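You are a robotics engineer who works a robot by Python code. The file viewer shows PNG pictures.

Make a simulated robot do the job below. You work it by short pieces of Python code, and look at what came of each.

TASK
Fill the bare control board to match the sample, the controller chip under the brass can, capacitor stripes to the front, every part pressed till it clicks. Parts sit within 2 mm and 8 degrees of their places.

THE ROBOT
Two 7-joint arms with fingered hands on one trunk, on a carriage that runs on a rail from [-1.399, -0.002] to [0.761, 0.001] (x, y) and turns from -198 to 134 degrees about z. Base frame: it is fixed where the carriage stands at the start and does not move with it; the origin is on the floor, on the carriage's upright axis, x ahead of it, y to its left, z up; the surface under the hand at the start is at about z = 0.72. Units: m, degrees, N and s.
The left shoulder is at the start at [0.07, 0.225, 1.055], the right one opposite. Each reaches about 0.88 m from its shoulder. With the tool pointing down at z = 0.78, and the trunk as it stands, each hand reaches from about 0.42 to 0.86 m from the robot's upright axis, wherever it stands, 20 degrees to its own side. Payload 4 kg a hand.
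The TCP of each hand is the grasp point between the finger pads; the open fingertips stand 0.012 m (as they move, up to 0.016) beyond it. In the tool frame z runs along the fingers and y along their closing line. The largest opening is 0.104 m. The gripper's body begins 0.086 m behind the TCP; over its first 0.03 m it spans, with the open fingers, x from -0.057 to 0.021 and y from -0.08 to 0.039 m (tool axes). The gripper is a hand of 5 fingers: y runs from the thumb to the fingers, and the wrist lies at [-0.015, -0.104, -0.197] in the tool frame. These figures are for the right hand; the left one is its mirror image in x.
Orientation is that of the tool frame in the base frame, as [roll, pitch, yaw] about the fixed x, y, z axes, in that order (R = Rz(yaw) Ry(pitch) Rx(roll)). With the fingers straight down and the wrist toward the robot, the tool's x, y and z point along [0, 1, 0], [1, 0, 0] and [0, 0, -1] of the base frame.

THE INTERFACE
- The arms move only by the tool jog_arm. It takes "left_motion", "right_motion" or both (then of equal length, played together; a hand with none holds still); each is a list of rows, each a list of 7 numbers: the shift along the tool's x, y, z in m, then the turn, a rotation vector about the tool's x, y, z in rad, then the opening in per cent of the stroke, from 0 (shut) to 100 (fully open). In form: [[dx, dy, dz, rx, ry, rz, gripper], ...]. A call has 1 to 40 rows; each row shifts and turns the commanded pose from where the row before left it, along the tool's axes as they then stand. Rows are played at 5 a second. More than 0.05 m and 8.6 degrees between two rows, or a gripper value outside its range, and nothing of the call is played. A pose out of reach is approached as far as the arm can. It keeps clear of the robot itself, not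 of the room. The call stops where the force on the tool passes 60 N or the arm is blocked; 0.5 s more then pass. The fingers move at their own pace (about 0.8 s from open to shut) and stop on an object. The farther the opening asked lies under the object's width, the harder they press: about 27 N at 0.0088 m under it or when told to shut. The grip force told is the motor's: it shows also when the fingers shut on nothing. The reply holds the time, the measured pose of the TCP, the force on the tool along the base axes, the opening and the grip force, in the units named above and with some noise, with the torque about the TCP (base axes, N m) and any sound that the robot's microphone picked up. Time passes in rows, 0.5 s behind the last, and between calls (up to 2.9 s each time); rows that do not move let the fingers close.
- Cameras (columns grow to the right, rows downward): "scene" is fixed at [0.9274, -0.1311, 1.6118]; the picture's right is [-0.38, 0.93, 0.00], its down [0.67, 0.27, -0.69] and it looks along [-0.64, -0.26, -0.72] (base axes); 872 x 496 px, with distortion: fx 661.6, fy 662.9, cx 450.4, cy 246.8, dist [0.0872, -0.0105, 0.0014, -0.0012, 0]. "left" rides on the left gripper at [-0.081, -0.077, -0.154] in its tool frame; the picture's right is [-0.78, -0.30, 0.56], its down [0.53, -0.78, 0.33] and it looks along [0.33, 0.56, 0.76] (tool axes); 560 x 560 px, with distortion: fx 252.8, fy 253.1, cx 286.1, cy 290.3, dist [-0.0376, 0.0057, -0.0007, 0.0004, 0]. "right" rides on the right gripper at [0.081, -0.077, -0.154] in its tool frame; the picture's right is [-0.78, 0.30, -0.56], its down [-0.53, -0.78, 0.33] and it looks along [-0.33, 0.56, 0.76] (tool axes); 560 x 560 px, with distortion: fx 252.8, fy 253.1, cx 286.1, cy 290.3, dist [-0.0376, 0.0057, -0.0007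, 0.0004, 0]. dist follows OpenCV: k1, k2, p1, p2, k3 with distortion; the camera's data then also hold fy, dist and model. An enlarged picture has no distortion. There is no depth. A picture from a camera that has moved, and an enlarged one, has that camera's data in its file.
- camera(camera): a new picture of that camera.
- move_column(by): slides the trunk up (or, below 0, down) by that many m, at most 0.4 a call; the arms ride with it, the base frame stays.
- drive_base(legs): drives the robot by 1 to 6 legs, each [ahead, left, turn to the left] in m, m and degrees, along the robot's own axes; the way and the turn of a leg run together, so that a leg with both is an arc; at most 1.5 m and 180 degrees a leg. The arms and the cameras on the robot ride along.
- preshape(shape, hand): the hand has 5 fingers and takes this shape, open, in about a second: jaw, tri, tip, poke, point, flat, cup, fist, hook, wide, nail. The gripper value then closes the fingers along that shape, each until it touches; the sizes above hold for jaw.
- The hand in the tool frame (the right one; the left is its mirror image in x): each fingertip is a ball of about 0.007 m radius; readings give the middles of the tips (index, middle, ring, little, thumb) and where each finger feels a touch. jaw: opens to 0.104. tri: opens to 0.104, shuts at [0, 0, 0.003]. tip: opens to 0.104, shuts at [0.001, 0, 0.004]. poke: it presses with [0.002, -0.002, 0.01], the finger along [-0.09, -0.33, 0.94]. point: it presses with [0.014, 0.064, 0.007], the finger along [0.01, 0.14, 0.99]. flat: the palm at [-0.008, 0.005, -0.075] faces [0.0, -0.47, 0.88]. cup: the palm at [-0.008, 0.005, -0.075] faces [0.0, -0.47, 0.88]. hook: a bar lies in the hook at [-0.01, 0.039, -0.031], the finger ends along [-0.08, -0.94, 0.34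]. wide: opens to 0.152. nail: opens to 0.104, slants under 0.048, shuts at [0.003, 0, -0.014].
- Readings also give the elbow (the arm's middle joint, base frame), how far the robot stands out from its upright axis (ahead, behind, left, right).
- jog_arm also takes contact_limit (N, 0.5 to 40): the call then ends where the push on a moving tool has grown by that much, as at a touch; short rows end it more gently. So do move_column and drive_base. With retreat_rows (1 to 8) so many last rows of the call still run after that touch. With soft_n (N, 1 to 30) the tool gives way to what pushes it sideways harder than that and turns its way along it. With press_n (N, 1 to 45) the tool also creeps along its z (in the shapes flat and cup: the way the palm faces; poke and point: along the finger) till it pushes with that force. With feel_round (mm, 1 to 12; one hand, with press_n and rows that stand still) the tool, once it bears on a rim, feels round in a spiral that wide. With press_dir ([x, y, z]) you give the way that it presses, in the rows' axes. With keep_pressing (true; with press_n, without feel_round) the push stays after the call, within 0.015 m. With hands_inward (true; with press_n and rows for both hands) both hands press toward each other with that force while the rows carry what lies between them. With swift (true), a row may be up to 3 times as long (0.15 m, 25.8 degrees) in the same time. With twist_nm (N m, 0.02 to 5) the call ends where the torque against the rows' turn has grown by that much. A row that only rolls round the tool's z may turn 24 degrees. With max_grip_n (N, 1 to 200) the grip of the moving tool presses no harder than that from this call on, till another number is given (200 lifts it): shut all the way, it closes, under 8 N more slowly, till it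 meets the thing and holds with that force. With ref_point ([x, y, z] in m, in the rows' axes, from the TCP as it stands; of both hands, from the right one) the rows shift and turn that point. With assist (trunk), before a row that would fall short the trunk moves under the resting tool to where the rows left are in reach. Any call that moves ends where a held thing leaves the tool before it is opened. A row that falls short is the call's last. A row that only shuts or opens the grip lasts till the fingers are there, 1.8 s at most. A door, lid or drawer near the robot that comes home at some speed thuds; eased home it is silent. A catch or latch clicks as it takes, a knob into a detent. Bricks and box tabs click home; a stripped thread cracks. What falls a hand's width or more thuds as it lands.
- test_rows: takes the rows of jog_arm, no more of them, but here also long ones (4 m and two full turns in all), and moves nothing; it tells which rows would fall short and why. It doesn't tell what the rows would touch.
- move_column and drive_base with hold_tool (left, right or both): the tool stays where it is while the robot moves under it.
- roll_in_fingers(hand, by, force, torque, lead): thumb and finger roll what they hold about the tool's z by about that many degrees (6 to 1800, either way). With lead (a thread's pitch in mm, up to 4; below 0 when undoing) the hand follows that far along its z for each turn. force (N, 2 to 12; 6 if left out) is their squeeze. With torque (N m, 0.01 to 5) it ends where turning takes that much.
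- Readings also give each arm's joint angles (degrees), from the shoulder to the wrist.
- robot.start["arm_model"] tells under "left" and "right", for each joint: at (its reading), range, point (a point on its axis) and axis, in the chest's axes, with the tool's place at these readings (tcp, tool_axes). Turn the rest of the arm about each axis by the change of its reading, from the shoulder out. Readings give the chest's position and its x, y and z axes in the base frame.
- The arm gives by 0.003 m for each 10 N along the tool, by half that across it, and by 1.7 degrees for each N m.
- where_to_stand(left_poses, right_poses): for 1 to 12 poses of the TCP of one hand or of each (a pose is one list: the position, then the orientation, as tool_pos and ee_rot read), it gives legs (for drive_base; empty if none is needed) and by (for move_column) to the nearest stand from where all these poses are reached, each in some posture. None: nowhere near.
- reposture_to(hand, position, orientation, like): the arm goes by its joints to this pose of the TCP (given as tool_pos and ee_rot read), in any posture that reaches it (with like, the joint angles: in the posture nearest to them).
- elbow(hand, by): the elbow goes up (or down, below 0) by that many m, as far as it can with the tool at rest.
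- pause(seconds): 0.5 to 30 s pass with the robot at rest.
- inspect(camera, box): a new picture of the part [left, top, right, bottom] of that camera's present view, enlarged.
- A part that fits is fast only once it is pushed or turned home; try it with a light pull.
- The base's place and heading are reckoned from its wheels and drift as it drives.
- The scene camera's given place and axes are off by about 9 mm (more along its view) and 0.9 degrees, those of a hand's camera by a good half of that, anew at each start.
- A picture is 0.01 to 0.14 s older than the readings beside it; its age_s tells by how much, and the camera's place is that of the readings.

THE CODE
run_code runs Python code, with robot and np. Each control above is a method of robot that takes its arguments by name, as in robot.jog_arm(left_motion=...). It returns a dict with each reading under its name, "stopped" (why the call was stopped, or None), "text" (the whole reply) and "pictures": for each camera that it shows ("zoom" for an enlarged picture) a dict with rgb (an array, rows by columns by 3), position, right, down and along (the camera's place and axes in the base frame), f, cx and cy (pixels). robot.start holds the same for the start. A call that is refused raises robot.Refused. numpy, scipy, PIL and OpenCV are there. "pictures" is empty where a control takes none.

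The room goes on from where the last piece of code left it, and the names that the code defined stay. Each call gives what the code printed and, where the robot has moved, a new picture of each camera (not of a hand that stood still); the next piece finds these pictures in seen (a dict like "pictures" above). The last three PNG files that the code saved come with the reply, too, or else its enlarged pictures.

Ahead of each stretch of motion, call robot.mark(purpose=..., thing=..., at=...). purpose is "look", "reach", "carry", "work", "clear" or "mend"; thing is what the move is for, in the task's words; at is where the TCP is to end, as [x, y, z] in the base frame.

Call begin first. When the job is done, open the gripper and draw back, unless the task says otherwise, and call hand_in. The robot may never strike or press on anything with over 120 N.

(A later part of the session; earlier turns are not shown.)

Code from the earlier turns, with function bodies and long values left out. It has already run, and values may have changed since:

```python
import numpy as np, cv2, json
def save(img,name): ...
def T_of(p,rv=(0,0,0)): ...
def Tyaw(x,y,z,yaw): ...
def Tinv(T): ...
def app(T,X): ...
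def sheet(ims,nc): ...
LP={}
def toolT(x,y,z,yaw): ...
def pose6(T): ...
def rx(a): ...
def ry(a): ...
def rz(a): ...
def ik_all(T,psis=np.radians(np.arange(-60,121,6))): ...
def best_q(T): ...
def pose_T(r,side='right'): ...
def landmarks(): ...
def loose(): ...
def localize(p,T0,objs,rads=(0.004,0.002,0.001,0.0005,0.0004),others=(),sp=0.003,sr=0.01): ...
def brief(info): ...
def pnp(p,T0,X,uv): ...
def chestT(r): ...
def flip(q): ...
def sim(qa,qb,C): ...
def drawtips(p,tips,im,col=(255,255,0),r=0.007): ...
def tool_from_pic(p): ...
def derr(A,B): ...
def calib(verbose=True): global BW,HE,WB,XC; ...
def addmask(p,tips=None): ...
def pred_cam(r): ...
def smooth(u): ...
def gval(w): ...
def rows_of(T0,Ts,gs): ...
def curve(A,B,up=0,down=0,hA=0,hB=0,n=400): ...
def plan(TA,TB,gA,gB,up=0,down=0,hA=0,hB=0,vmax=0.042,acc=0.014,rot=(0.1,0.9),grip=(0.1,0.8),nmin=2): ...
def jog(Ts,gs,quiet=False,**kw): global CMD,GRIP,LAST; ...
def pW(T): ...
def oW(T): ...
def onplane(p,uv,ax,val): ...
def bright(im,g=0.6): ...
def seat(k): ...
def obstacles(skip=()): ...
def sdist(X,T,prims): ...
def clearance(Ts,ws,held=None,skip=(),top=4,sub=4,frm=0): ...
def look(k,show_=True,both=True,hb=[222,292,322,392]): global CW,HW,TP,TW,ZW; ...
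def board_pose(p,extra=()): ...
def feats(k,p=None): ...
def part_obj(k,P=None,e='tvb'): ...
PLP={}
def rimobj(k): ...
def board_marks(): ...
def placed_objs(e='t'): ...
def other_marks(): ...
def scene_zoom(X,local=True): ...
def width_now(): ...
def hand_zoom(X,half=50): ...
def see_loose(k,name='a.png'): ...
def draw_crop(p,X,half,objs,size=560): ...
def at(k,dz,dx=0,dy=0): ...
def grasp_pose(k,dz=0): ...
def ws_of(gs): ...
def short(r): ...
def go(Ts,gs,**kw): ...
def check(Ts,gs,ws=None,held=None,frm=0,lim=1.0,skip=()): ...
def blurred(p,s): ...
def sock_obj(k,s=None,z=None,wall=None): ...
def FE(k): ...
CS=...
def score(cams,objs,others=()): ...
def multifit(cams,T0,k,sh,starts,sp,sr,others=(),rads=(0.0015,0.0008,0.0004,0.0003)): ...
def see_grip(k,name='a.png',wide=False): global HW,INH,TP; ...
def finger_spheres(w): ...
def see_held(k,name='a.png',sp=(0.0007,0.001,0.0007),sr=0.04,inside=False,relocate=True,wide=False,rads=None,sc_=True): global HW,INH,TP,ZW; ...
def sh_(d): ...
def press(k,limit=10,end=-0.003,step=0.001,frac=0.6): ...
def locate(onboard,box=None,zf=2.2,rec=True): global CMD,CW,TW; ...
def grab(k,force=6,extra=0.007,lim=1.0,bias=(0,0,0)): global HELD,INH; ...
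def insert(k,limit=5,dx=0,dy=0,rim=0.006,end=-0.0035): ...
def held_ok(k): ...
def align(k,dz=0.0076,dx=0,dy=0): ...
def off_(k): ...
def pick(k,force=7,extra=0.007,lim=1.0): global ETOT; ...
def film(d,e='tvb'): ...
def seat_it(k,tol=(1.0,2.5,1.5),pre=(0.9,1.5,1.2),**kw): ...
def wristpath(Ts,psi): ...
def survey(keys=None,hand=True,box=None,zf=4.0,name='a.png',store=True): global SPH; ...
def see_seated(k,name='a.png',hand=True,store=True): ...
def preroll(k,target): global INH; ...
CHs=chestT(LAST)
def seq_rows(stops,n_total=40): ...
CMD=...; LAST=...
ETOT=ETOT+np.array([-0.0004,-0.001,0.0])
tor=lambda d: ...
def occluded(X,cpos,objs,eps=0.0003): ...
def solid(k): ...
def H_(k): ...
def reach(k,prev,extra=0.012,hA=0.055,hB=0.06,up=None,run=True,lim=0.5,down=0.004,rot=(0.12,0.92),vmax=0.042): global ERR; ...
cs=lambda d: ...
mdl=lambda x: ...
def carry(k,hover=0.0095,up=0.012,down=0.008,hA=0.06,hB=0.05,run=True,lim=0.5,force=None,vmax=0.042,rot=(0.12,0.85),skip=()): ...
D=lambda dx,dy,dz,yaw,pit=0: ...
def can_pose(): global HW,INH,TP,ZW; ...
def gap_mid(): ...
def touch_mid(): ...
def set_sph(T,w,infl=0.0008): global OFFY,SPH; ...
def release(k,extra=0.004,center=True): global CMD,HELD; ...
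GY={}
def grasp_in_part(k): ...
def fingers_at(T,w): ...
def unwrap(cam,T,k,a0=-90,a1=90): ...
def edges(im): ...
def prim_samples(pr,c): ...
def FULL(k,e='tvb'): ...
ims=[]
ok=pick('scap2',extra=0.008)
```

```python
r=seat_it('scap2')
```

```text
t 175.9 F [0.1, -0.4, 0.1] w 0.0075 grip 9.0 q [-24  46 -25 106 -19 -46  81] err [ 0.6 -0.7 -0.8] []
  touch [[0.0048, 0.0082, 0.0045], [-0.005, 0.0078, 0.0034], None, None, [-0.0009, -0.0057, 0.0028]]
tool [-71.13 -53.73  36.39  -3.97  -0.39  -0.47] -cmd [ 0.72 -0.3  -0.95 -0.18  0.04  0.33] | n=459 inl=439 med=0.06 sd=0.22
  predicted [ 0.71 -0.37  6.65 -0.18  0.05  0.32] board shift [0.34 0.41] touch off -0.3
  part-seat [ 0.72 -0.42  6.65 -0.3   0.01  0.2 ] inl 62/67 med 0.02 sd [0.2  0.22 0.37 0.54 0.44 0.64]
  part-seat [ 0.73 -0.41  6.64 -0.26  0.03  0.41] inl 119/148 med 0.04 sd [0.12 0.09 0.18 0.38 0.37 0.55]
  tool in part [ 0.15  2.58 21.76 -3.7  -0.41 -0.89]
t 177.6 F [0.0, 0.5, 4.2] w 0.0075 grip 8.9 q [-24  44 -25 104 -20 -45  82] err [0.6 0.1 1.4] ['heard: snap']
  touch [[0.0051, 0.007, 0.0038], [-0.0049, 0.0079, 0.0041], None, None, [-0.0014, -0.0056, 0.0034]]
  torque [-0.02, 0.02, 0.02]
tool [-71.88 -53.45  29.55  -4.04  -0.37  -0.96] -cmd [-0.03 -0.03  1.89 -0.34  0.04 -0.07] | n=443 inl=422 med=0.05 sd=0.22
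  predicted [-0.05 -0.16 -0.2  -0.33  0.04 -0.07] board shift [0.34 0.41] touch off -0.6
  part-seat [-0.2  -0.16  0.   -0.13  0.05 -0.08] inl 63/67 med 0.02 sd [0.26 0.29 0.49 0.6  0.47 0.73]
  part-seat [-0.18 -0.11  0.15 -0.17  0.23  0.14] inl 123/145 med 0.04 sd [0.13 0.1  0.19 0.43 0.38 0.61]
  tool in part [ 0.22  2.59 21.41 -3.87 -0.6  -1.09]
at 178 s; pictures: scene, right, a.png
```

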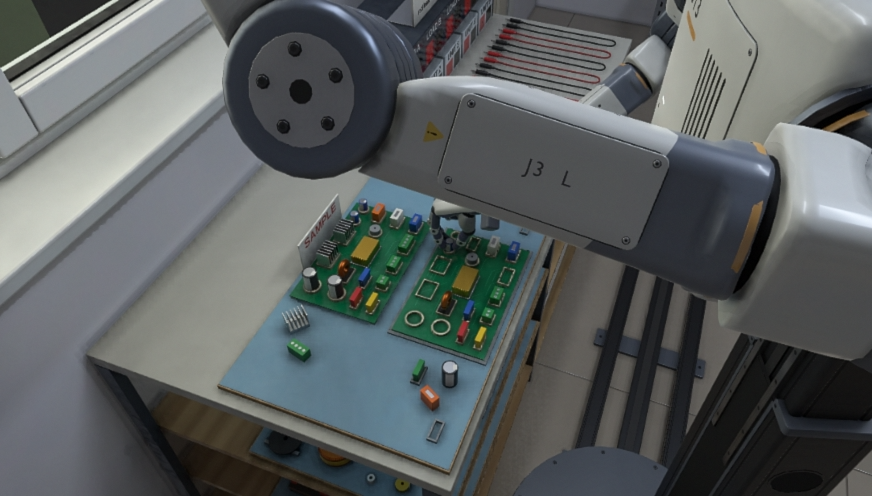

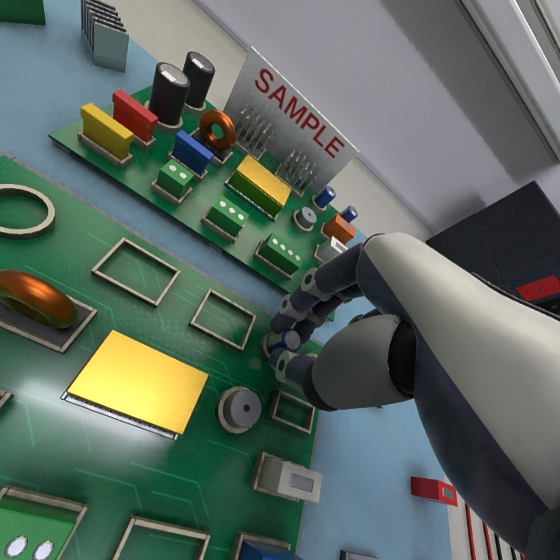

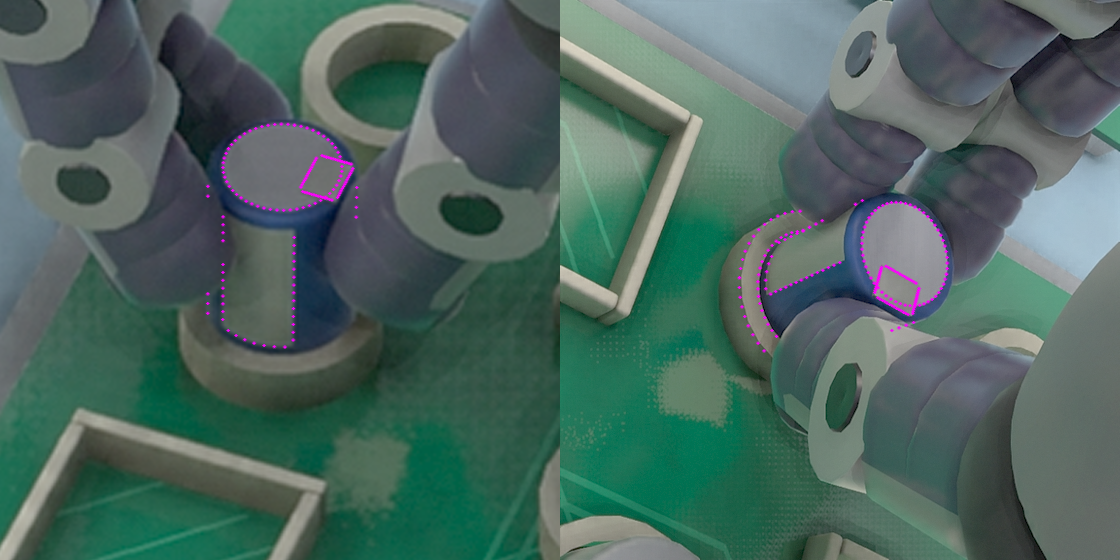

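```python
release('scap2',extra=0.006)
reach('t4','scap2',hA=0.065,hB=0.075,run=False,rot=(0.15,0.92))
```

```text
t 178.2 F [-0.2, 0.4, 0.4] w 0.0143 grip 0.0 q [-24  44 -25 104 -20 -45  82] err [ 0.4  1.6 -2.3] []
  opened to 20.2 shift [-0. -0.  0.]
rows 20 clear [(7.4, 'rim_scap2', 'index', 0.0), (10.6, 't4', 'index', 20.0), (10.9, 'board', 'thumb', 0.0), (11.5, 'buzzer', 'thumb', 0.0)] 
  after lift [(8.3, 'scap2', 'index', 0.0), (10.6, 't4', 'index', 18.0)]
NOT RUN
at 178 s; pictures: scene, right
```

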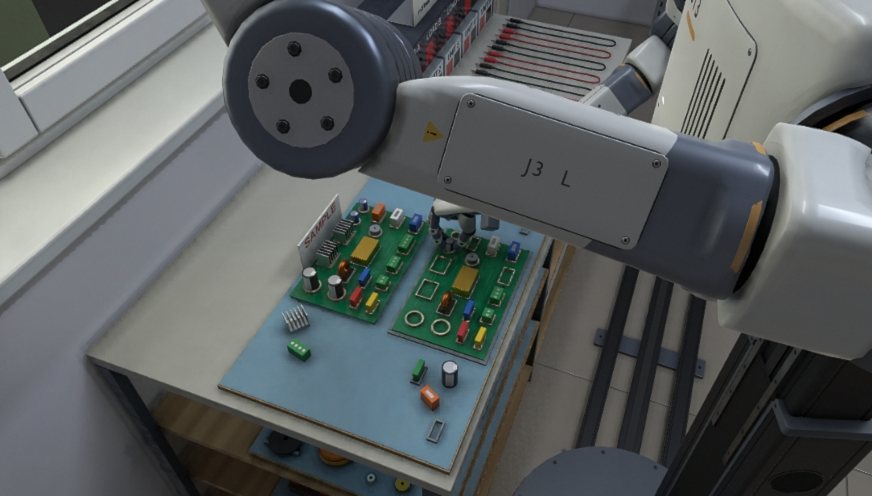

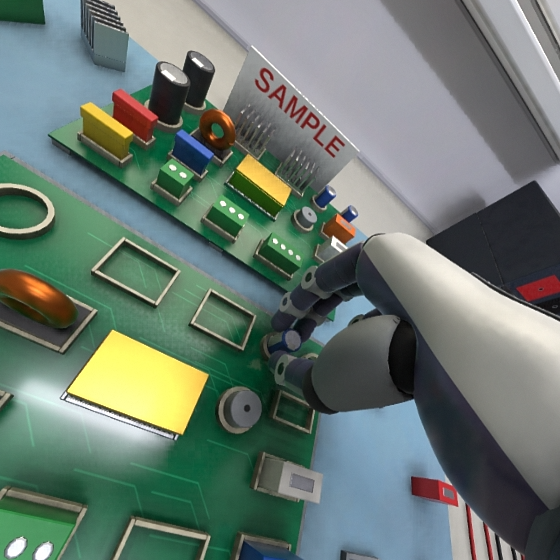

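```python
reach('t4','scap2',hA=0.065,hB=0.075,rot=(0.15,0.92))
```

```text
rows 20 clear [(7.4, 'rim_scap2', 'index', 0.0), (10.6, 't4', 'index', 20.0), (10.9, 'board', 'thumb', 0.0), (11.5, 'buzzer', 'thumb', 0.0)] 
  after lift [(8.3, 'scap2', 'index', 0.0), (10.6, 't4', 'index', 18.0)]
t 182.5 F [-0.3, -0.2, 0.9] w 0.0283 grip 0.1 q [ 43  27 -76  59  88 -28 -45] err [-1.  -0.7  0.9] []
tool [ 216.59 -197.39   35.45   -2.28   -0.1    75.64] -cmd [-0.42 -1.1   0.16 -0.08 -0.1  -0.2 ] | n=169 inl=165 med=0.04 sd=0.48
t4 [ 217.08 -196.43    0.09   75.91] moved [-0.04 -0.1   0.    0.07] inl 75/78
  seated scap2 [-0.02 -0.04  0.2  -0.09  0.17 -0.15] inl 78/87 med 0.06 board [0.23 0.43]
at 183 s; pictures: scene, right, a.png, b.png
```

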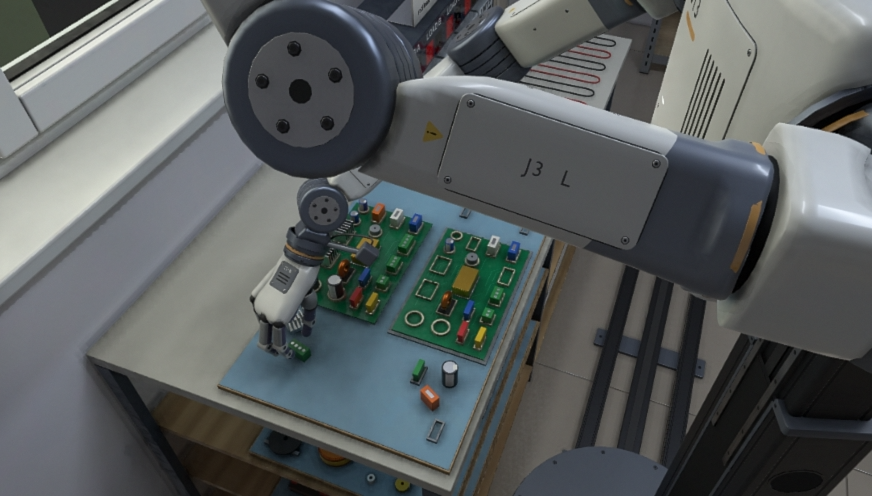

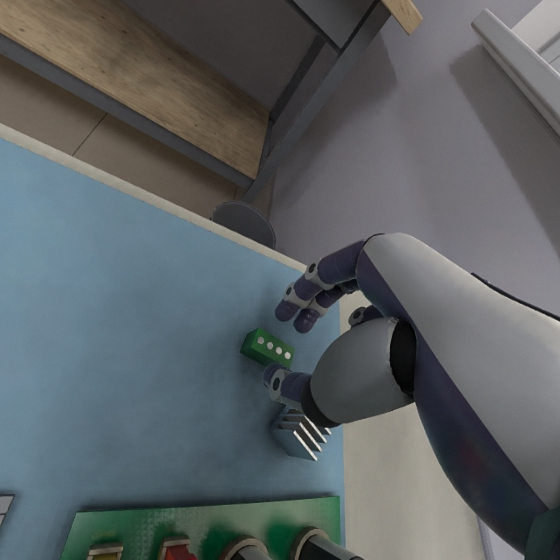

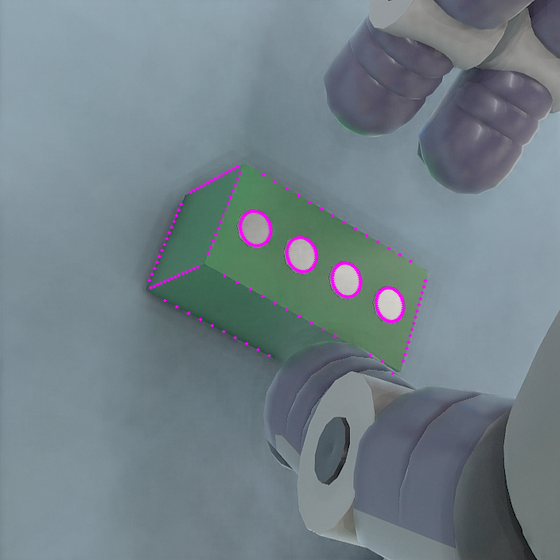

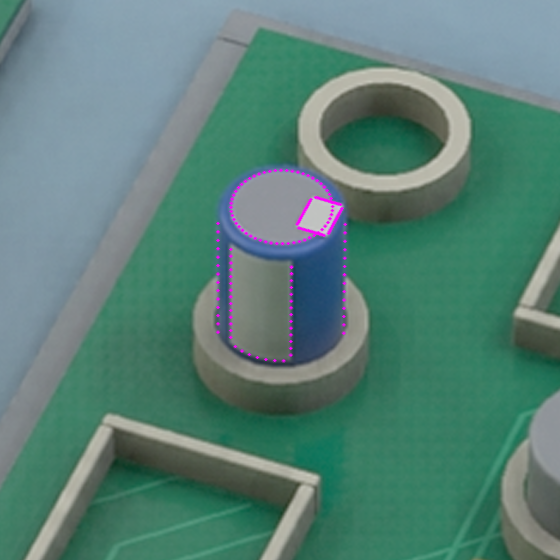

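```python
ok=pick('t4',extra=0.006);print(ok)
```

```text
rows 4 clear [(8.5, 'mat', 'thumb', 4.0), (20.5, 'table', 'thumb', 4.0), (21.9, 'hs2', 'thumb', 4.0), (60.9, 'sboard', 'thumb', 4.0)] 
t 184.6 F [-1.5, -1.1, -0.2] w 0.0145 grip 6.7 q [ 41  25 -75  55  91 -27 -50] err [-0.   0.9  0.2] []
  touch [[0.0094, 0.0079, 0.0032], [-0.0084, 0.0077, 0.003], None, None, [-0.0002, -0.0078, 0.0033]]
tool [ 217.22 -196.55   19.48   -2.25   -0.13   75.66] -cmd [ 0.58  0.18  0.74 -0.05 -0.13 -0.25] | n=71 inl=68 med=0.05 sd=0.63
  part moved [ 0.42 -0.05  0.38 -0.77 -0.46 -0.79] inl 133/145 med 0.04 tool in part [-0.35 -0.38 19.01 -1.48  0.32  0.55]
True
at 185 s; pictures: scene, right, b.png
```

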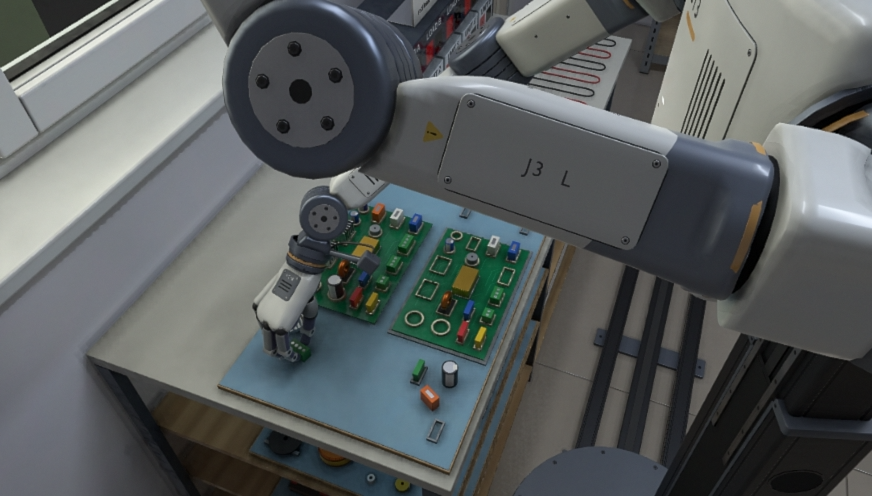

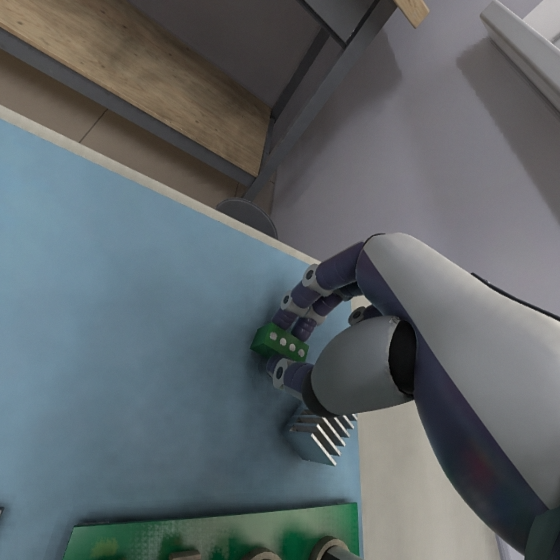

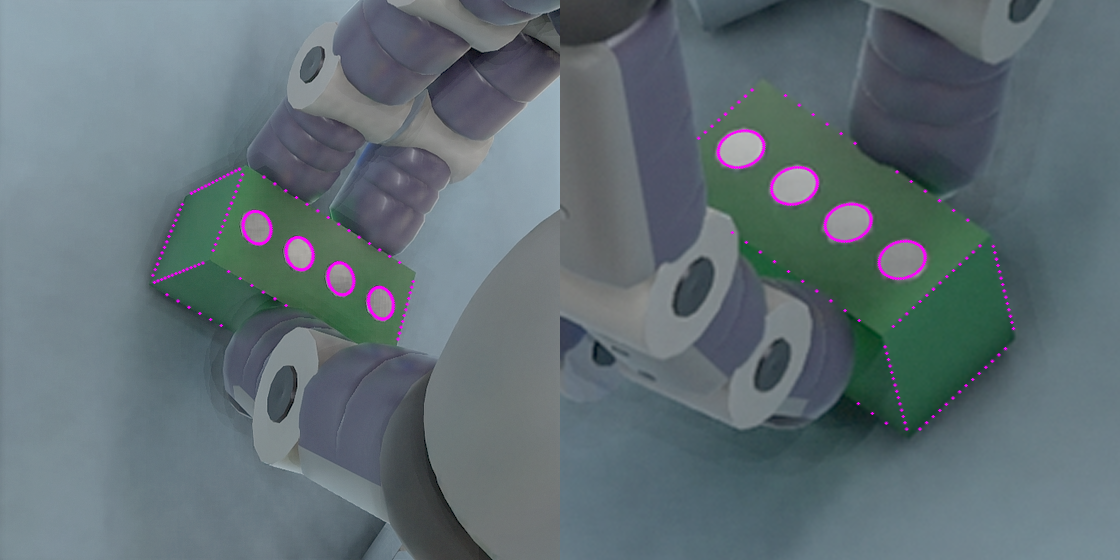

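```python
B=T_of(ETOT*0.9)
for rot in[(0.12,0.85),(0.08,0.6),(0.05,0.5)]:
    Ts,gs=plan(CMD,B@at('t4',0.0105),0,0,up=0.02,down=0.008,hA=0.075,hB=0.075,rot=rot)
    print(rot,len(Ts),[wristpath(Ts,p) for p in(-40,-20,20,40)])
print(np.round(ik_all(Tinv(CHs)@CMD,np.radians([-40,-20,0,20,40]))[:,:7]))
```

```text
(0.12, 0.85) 19 ['min|q6| 38  max step [5 2 3 9 6 5 6]', 'min|q6| 33  max step [6 1 3 9 5 5 8]', 'min|q6| 37  max step [ 6  2  2  9  8  5 11]', 'min|q6| 45  max step [ 6  3  2  9  9  5 12]']
(0.08, 0.6) 26 ['min|q6| 38  max step [4 2 2 8 5 4 8]', 'min|q6| 33  max step [4 1 2 8 5 3 9]', 'min|q6| 37  max step [ 4  1  2  8  8  4 11]', 'min|q6| 44  max step [ 4  2  2  8  9  4 12]']
(0.05, 0.5) 29 ['min|q6| 38  max step [4 2 2 7 5 4 9]', 'min|q6| 33  max step [4 1 2 7 6 3 9]', 'min|q6| 37  max step [ 4  1  2  7  8  3 11]', 'min|q6| 44  max step [ 4  2  2  7  9  4 13]']
[[ 27. -17.  37.  55.  11. -66. -90.]
 [ 23.  -9.  18.  55.  25. -63. -80.]
 [ 22.  -0.  -0.  55.  38. -58. -71.]
 [ 23.   8. -18.  55.  51. -52. -63.]
 [ 27.  16. -37.  55.  64. -44. -56.]]
at 185 s; pictures: none, as the robot has not moved
```

```python
print(np.round(ik_all(Tinv(CHs)@CMD,np.radians([60,70,80,90]))[:,:7]))
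for rot in[(0.12,0.85),(0.08,0.6)]:
    Ts,gs=plan(CMD,B@at('t4',0.0105),0,0,up=0.02,down=0.008,hA=0.075,hB=0.075,rot=rot)
    print(rot,len(Ts),[wristpath(Ts,p) for p in(50,65,80)])
carry('t4',hover=0.0095,hA=0.075,hB=0.075,up=0.02,force=9,rot=(0.08,0.8),run=False)
```

```text
[[ 34.  22. -57.  55.  78. -35. -51.]
 [ 39.  24. -68.  55.  85. -30. -50.]
 [ 43.  26. -79.  55.  94. -26. -50.]
 [ 48.  26. -90.  55. 105. -21. -51.]]
(0.12, 0.85) 19 ['min|q6| 40  max step [ 6  4  2  9 10  4 13]', 'min|q6| 33  max step [ 6  5  3  9 12  5 15]', 'min|q6| 26  max step [ 6  5  4  9 15  6 19]']
(0.08, 0.6) 26 ['min|q6| 40  max step [ 4  3  2  8 10  5 13]', 'min|q6| 33  max step [ 5  3  3  8 12  6 15]', 'min|q6| 26  max step [ 5  4  3  8 15  7 19]']
rows 21 clear [(4.2, 'rim_t4', 'part', 21.0), (6.3, 'mat', 'part', 1.0), (10.2, 'board', 'part', 21.0), (18.3, 'table', 'part', 1.0)] 
NOT RUN
at 185 s; pictures: scene
```

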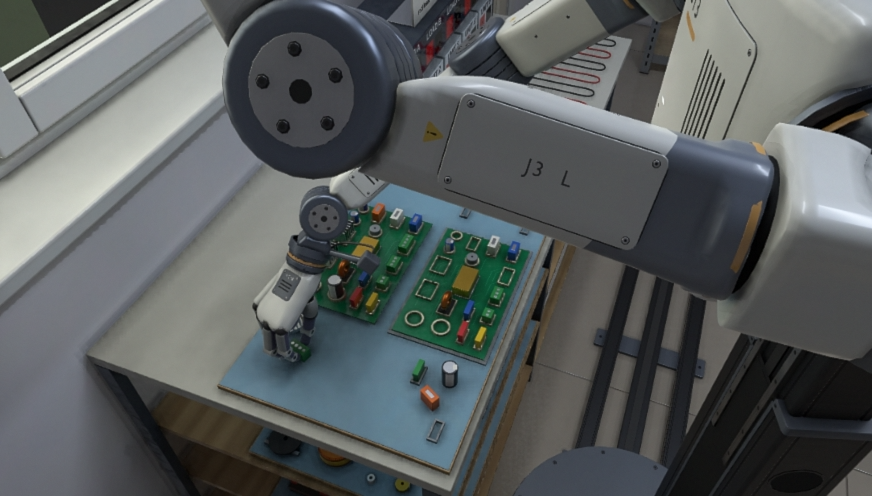

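```python
carry('t4',hover=0.0095,hA=0.075,hB=0.075,up=0.02,force=9,rot=(0.08,0.8))
```

```text
rows 21 clear [(4.2, 'rim_t4', 'part', 21.0), (6.3, 'mat', 'part', 1.0), (10.2, 'board', 'part', 21.0), (18.3, 'table', 'part', 1.0)] 
t 189.1 F [0.5, -0.4, -0.9] w 0.0122 grip 9.1 q [-29  50 -41 114 -33 -56  97] err [-0.4 -0.  -1.7] []
  touch [[0.0077, 0.0083, 0.0024], [-0.0089, 0.0069, 0.003], None, None, [-0.0002, -0.0077, 0.0035]]
tool [-50.13  58.32  36.64  -1.29   0.3    0.73] -cmd [-1.93 -0.48 -0.59  0.19 -0.02  0.18] | n=736 inl=680 med=0.06 sd=0.16
  predicted [-1.78 -1.24  9.63  0.19 -0.01  0.18] board shift [0.31 0.39] touch off 0.4
  part-seat [-1.56 -1.89  9.77 -0.88  0.12 -1.6 ] inl 63/73 med 0.02 sd [0.21 0.22 0.4  0.61 0.5  0.48]
  part-seat [-1.7  -2.02  9.49 -0.84  0.16 -1.8 ] inl 129/154 med 0.05 sd [0.12 0.08 0.18 0.42 0.37 0.31]
  tool in part [-0.5   0.05 19.15 -0.46  0.11  2.54]
at 189 s; pictures: scene, right, a.png
```

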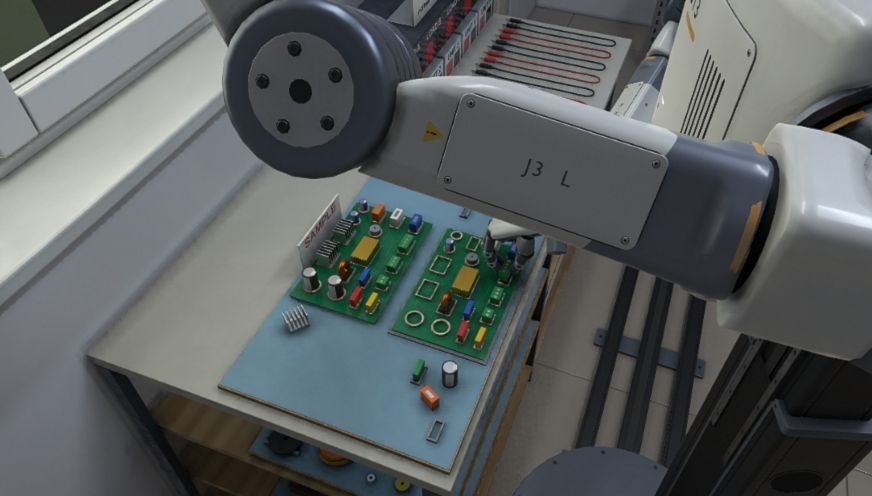

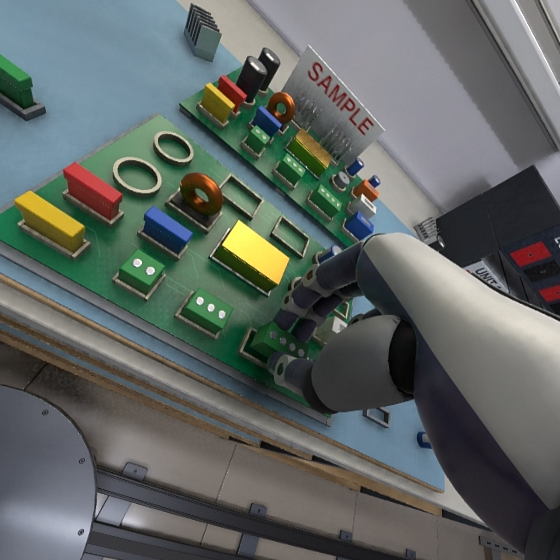

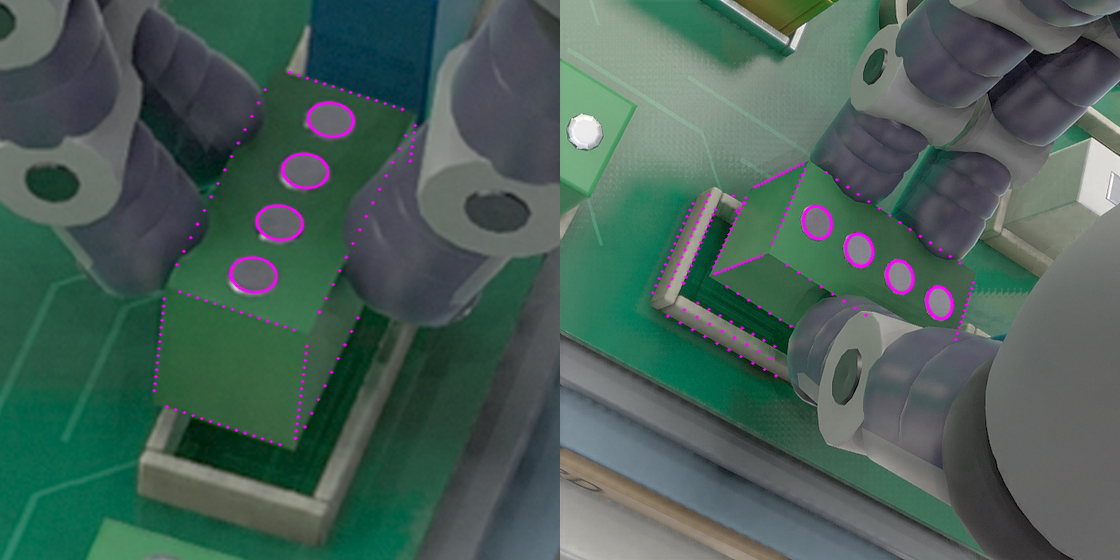

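```python
r=seat_it('t4')
```

```text
t 189.8 F [0.5, -0.9, -0.4] w 0.0122 grip 8.8 q [-29  51 -41 114 -32 -55  96] err [-0.3  0.2 -0.8] []
  touch [[0.0078, 0.0083, 0.0027], [-0.0087, 0.0068, 0.0027], None, None, [-0.0004, -0.0083, 0.0034]]
tool [-48.66  58.91  34.69  -0.65   0.03   2.39] -cmd [-0.16 -1.14 -0.06 -0.19 -0.08 -0.15] | n=718 inl=662 med=0.07 sd=0.16
  predicted [-0.13 -1.2   7.54 -0.19 -0.08 -0.14] board shift [0.32 0.38] touch off -0.4
  part-seat [-0.08 -1.16  7.68 -0.3  -0.07 -0.04] inl 63/74 med 0.04 sd [0.16 0.18 0.33 0.56 0.47 0.45]
  part-seat [-0.1  -1.17  7.29 -0.1  -0.17  0.03] inl 135/151 med 0.08 sd [0.12 0.08 0.18 0.44 0.38 0.32]
  tool in part [-0.5   0.05 19.4  -0.55  0.2   2.37]
NOT INSERTED (np.float64(1.1742657280190032), np.float64(0.17), np.float64(0.03))
at 190 s; pictures: scene, a.png
```

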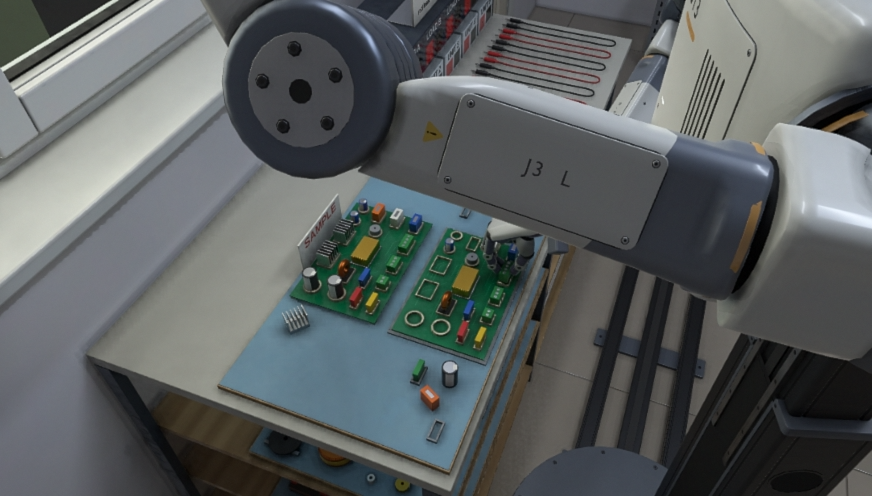

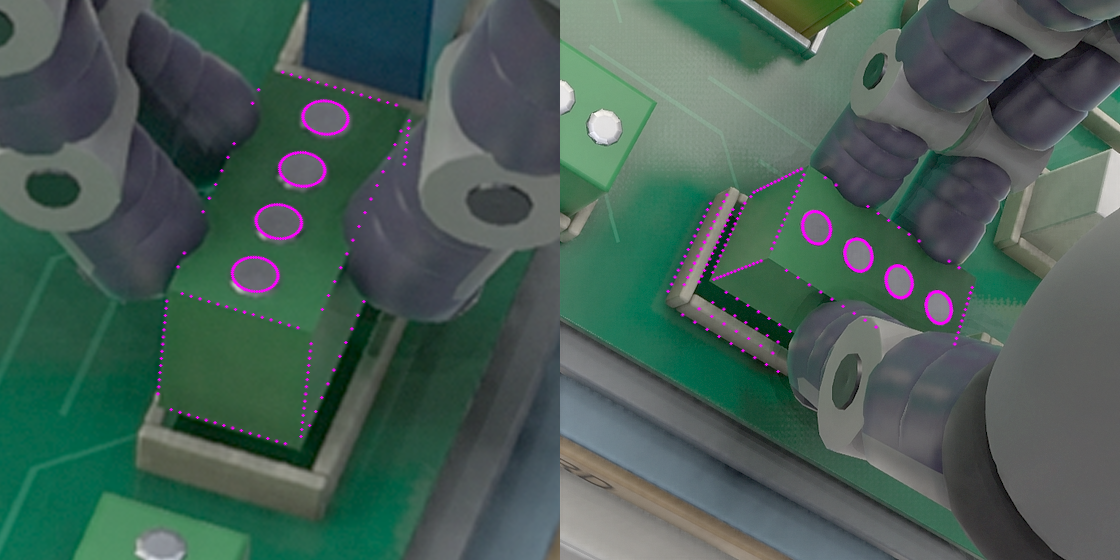

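```python
r=insert('t4',dy=0.0002)
```

```text
t 191.9 F [-0.7, -0.8, 0.6] w 0.0113 grip 8.8 q [-28  50 -41 113 -32 -54  96] err [1.  1.1 1.6] ['heard: snap', "stopped in row 6 (right hand): the force on the tool changed by as much as was asked; the commanded pose now lies on the row's line, as far along as the tool got"]
  touch [[0.0091, 0.0083, 0.0042], [-0.008, 0.0078, 0.0042], None, None, [-0.0007, -0.0078, 0.0034]]
  torque [-0.05, 0.01, 0.01]
tool [-48.43  60.47  27.3   -0.24   0.15   2.36] -cmd [ 0.07  0.22  2.    0.31 -0.05 -0.01] | n=689 inl=643 med=0.06 sd=0.16
  predicted [ 0.09  0.53 -0.1   0.31 -0.04 -0.01] board shift [0.37 0.39] touch off 0.1
  part-seat [-0.05  0.16  0.22 -0.07  0.33  0.62] inl 50/63 med 0.05 sd [0.26 0.29 0.48 0.92 0.64 0.53]
  part-seat [-0.09  0.09  0.18 -0.15  0.3   0.62] inl 105/132 med 0.03 sd [0.14 0.11 0.2  0.75 0.42 0.32]
  tool in part [-0.44  0.33 19.12 -0.09 -0.16  1.75]
at 192 s; pictures: scene, right, a.png
```

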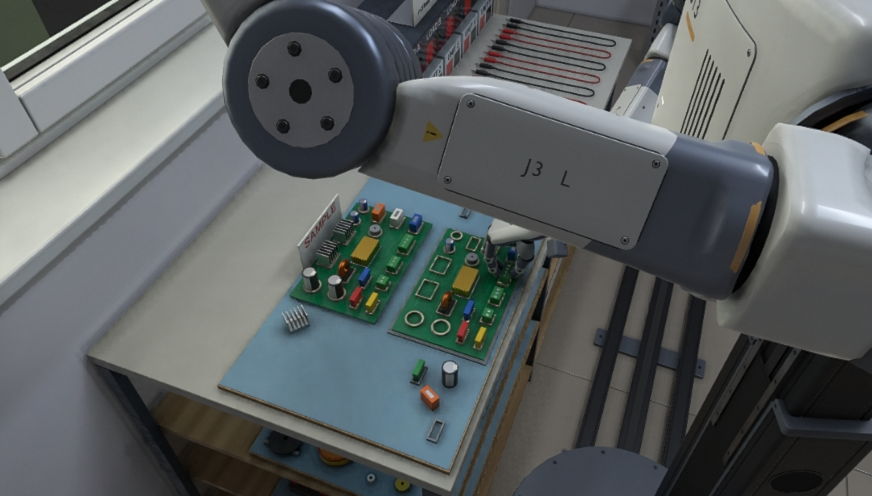

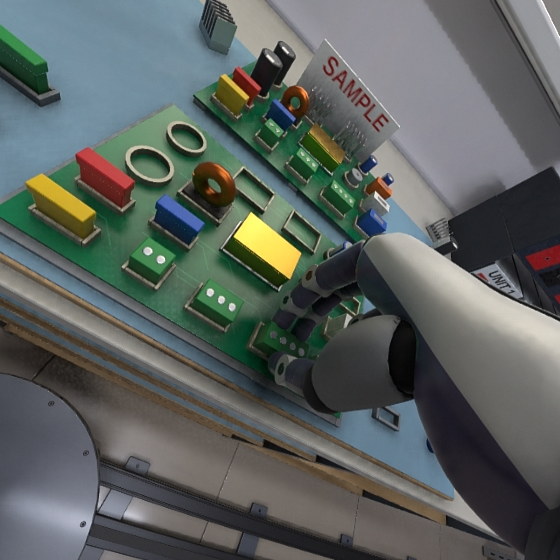

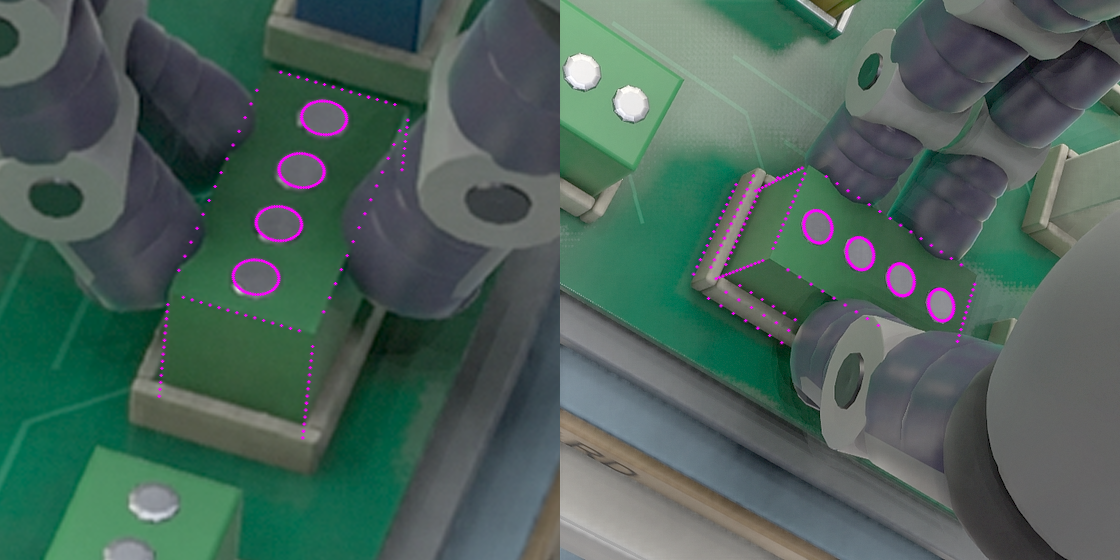

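```python
release('t4',extra=0.005)
reach('cap1','t4',hA=0.055,hB=0.04,extra=0.014)
```

```text
t 193.2 F [-0.2, -0.4, 0.7] w 0.0204 grip 0.0 q [-28  50 -41 113 -32 -54  96] err [ 1.3  1.3 -0.8] []
  opened to 21.2 shift [ 0. -0.  0.]
rows 11 clear [(4.4, 'rim_t4', 'index', 0.0), (8.8, 'board', 'index', 0.0), (11.0, 'cap1', 'thumb', 11.0), (15.9, 'can', 'index', 0.0)] 
  after lift [(11.0, 'cap1', 'thumb', 9.0), (19.6, 't4', 'index', 0.0)]
t 195.8 F [0.1, -0.2, -0.2] w 0.0359 grip 0.2 q [ -7  26 -55 108 -27 -64  67] err [ 2.2  1.5 -0.4] []
tool [177.71  44.46  55.57  -2.37   0.12  20.18] -cmd [ 0.94  0.81  0.33 -0.17  0.12  0.43] | n=588 inl=479 med=0.08 sd=0.15
cap1 [176.8   42.89   0.04  19.33] moved [-0.22 -0.07  0.   -0.42] inl 65/70
  seated t4 [-0.02  0.13 -0.14 -0.14 -0.    0.92] inl 7/72 med 0.10 board [0.4  0.43]
at 196 s; pictures: scene, right, a.png, b.png
```

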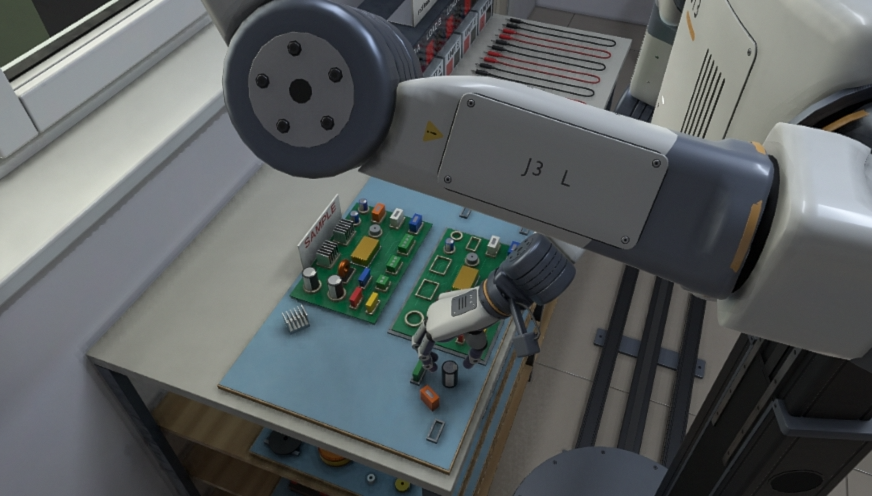

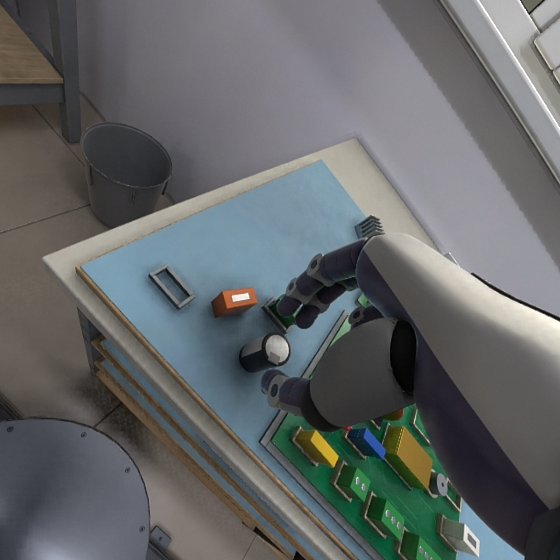

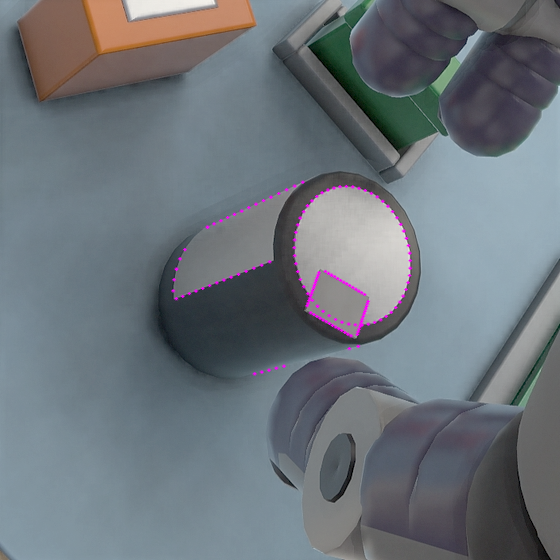

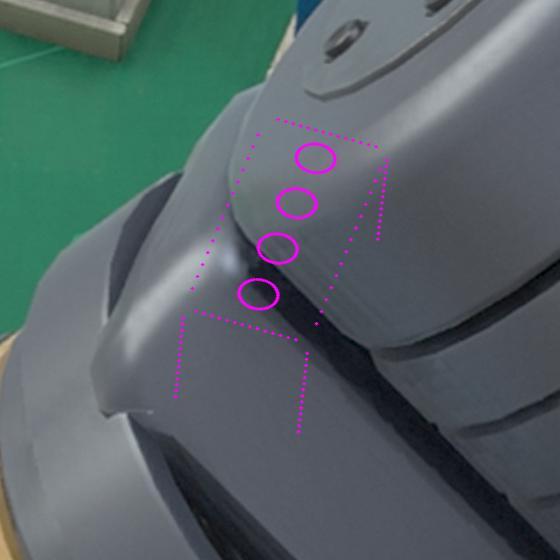

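```python
PLP['t4']=seat('t4')@Tyaw(-0.00005,0.0001,0.0001,0.6)
GY['cap1']=GY['cap2']=0.8
ok=pick('cap1',extra=0.008);print(ok,LAST['right_fingertips'],LAST['right_gripper_width'])
```

```text
rows 4 clear [(12.3, 'orange', 'index', 4.0), (14.0, 'greenfilm', 'middle', 4.0), (23.4, 'mat', 'thumb', 4.0), (35.4, 'table', 'thumb', 4.0)] 
t 198.1 F [-0.1, -0.5, 0.3] w 0.0202 grip 4.8 q [ -7  24 -55 104 -29 -62  69] err [-0.3  0.5  0.1] []
  touch [[0.0063, 0.0103, 0.0037], [-0.0054, 0.0113, 0.0037], None, None, [-0.0002, -0.0131, 0.003]]
tool [176.11  44.22  33.81  -2.35   0.16  19.24] -cmd [-0.47  0.21  0.07 -0.15  0.16 -0.09] | n=512 inl=413 med=0.11 sd=0.21
  part moved [-0.31  0.94 -0.12 -1.05  0.19  0.51] inl 139/152 med 0.06 tool in part [-0.01 -0.08 33.9  -1.3  -0.02 -0.6 ]
True [[0.0088, 0.0148, 0.0036], [-0.0088, 0.0158, 0.0039], [-0.0251, -0.007, -0.058], [-0.0361, -0.007, -0.0641], [-0.0002, -0.0183, 0.0031]] 0.0202
at 198 s; pictures: scene, right, b.png
```

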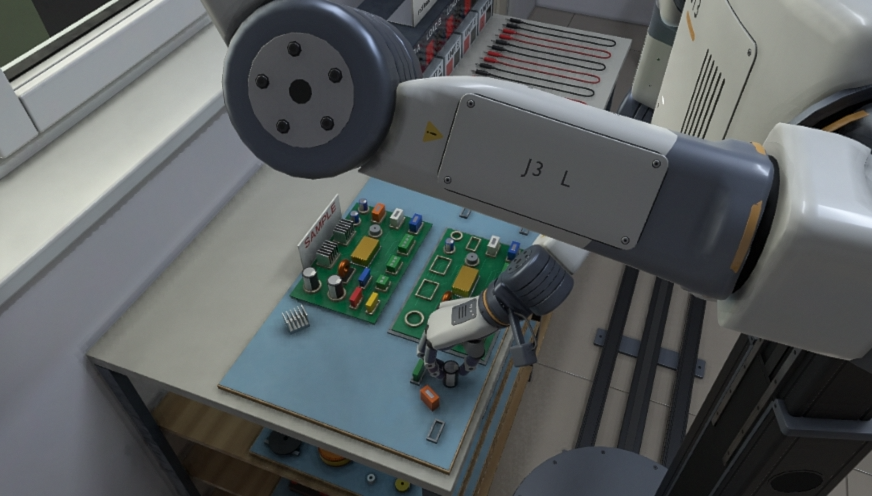

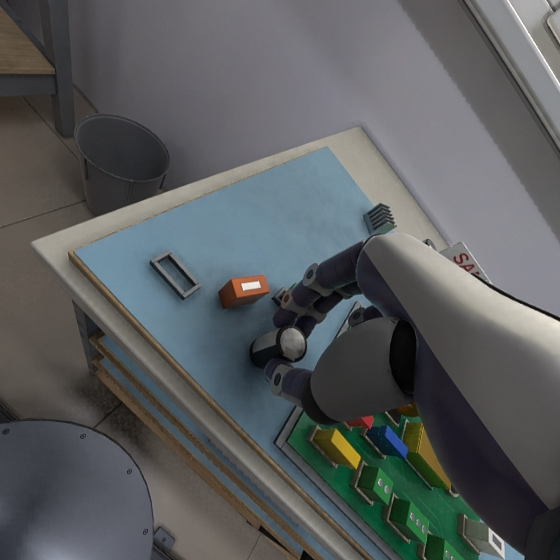

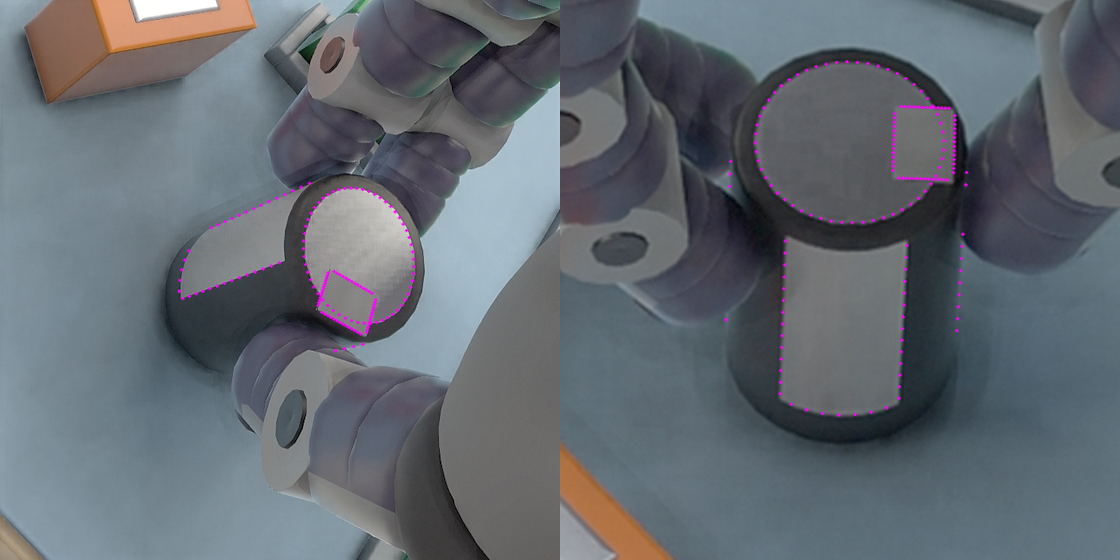

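```python
carry('cap1',hover=0.0095,hA=0.05,hB=0.036,up=0.016,force=9,vmax=0.03)
```

```text
rows 9 clear [(3.8, 'rim_cap1', 'part', 9.0), (8.2, 'mat', 'part', 1.0), (9.8, 'board', 'part', 9.0), (13.1, 'rim_toroid', 'part', 9.0)] 
t 200.1 F [0.8, -0.6, -0.4] w 0.0179 grip 7.8 q [-11  29 -44 109 -25 -70  78] err [-0.7  0.8 -0.4] []
  touch [[0.0064, 0.0098, 0.0032], [-0.0072, 0.0101, 0.0037], None, None, [-0.0011, -0.013, 0.0031]]
tool [95.16 -4.25 51.45 -1.09 -0.11 -0.8 ] -cmd [-0.26 -0.08 -0.21  0.21 -0.09 -0.2 ] | n=561 inl=492 med=0.06 sd=0.18
  predicted [ 0.23  0.96  9.55  0.21 -0.09 -0.2 ] board shift [0.44 0.3 ] touch off -0.6
  part-seat [ 0.49  0.46  9.64 -0.27 -0.97 -1.07] inl 60/69 med 0.04 sd [0.23 0.24 0.45 0.39 0.3  0.52]
  part-seat [ 0.57  0.42  9.92 -0.47 -0.92 -0.79] inl 135/152 med 0.05 sd [0.15 0.1  0.24 0.24 0.23 0.39]
  tool in part [ 0.12  0.05 33.54 -0.62  0.81 -0.  ]
at 200 s; pictures: scene, right, a.png
```

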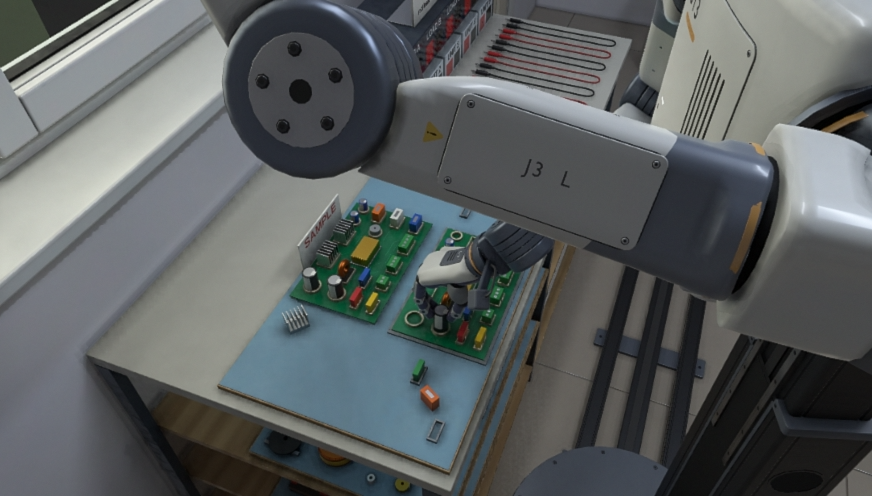

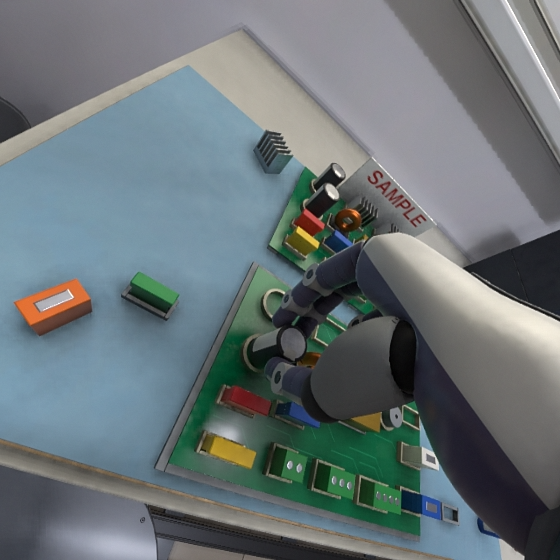

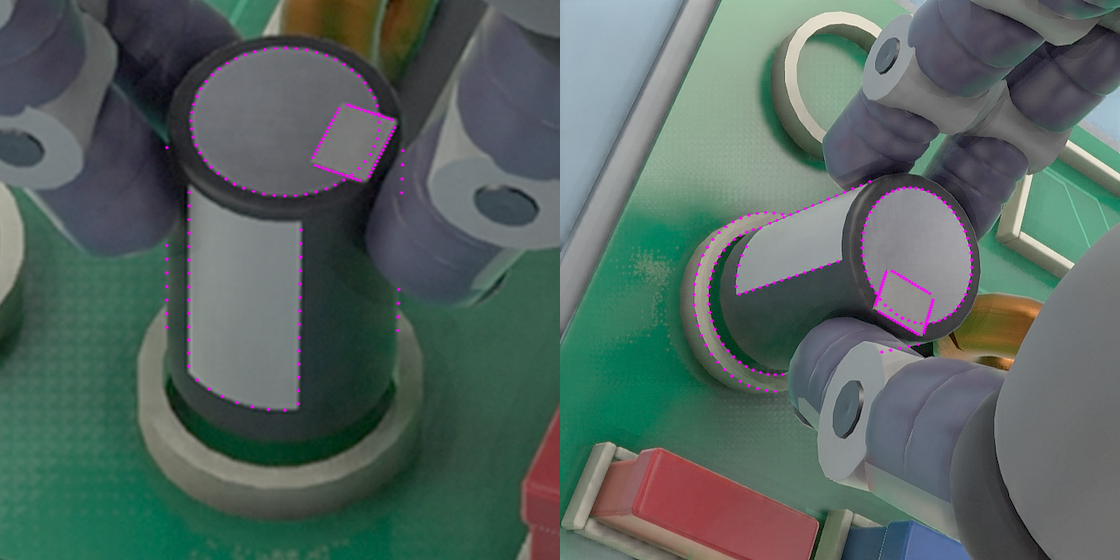

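```python
r=seat_it('cap1')
```

```text
t 202.4 F [0.0, -0.6, 1.2] w 0.0173 grip 8.9 q [-10  28 -44 108 -24 -69  77] err [1.1 1.7 3.4] ['heard: snap', "stopped in row 7 (right hand): the force on the tool changed by as much as was asked; the commanded pose now lies on the row's line, as far along as the tool got"]
  touch [[0.006, 0.0102, 0.0047], [-0.0076, 0.0101, 0.0042], None, None, [-0.0014, -0.0129, 0.0028]]
  torque [0.0, 0.02, 0.0]
tool [95.66 -5.12 41.55 -0.34  0.71  0.21] -cmd [ 0.54 -0.17  2.51  0.28 -0.1   0.21] | n=541 inl=481 med=0.06 sd=0.18
  predicted [ 0.6   0.    0.01  0.28 -0.09  0.21] board shift [0.44 0.32] touch off -0.7
  part-seat [ 0.93  0.72  0.41  0.73 -0.95  2.06] inl 62/70 med 0.03 sd [0.23 0.23 0.45 0.38 0.3  0.5 ]
  part-seat [ 0.67  0.38  0.23  0.4  -0.71  2.07] inl 131/152 med 0.06 sd [0.15 0.11 0.26 0.27 0.32 0.39]
  tool in part [ 0.39 -0.27 33.31 -0.76  1.41 -1.87]
at 202 s; pictures: scene, right, a.png
```

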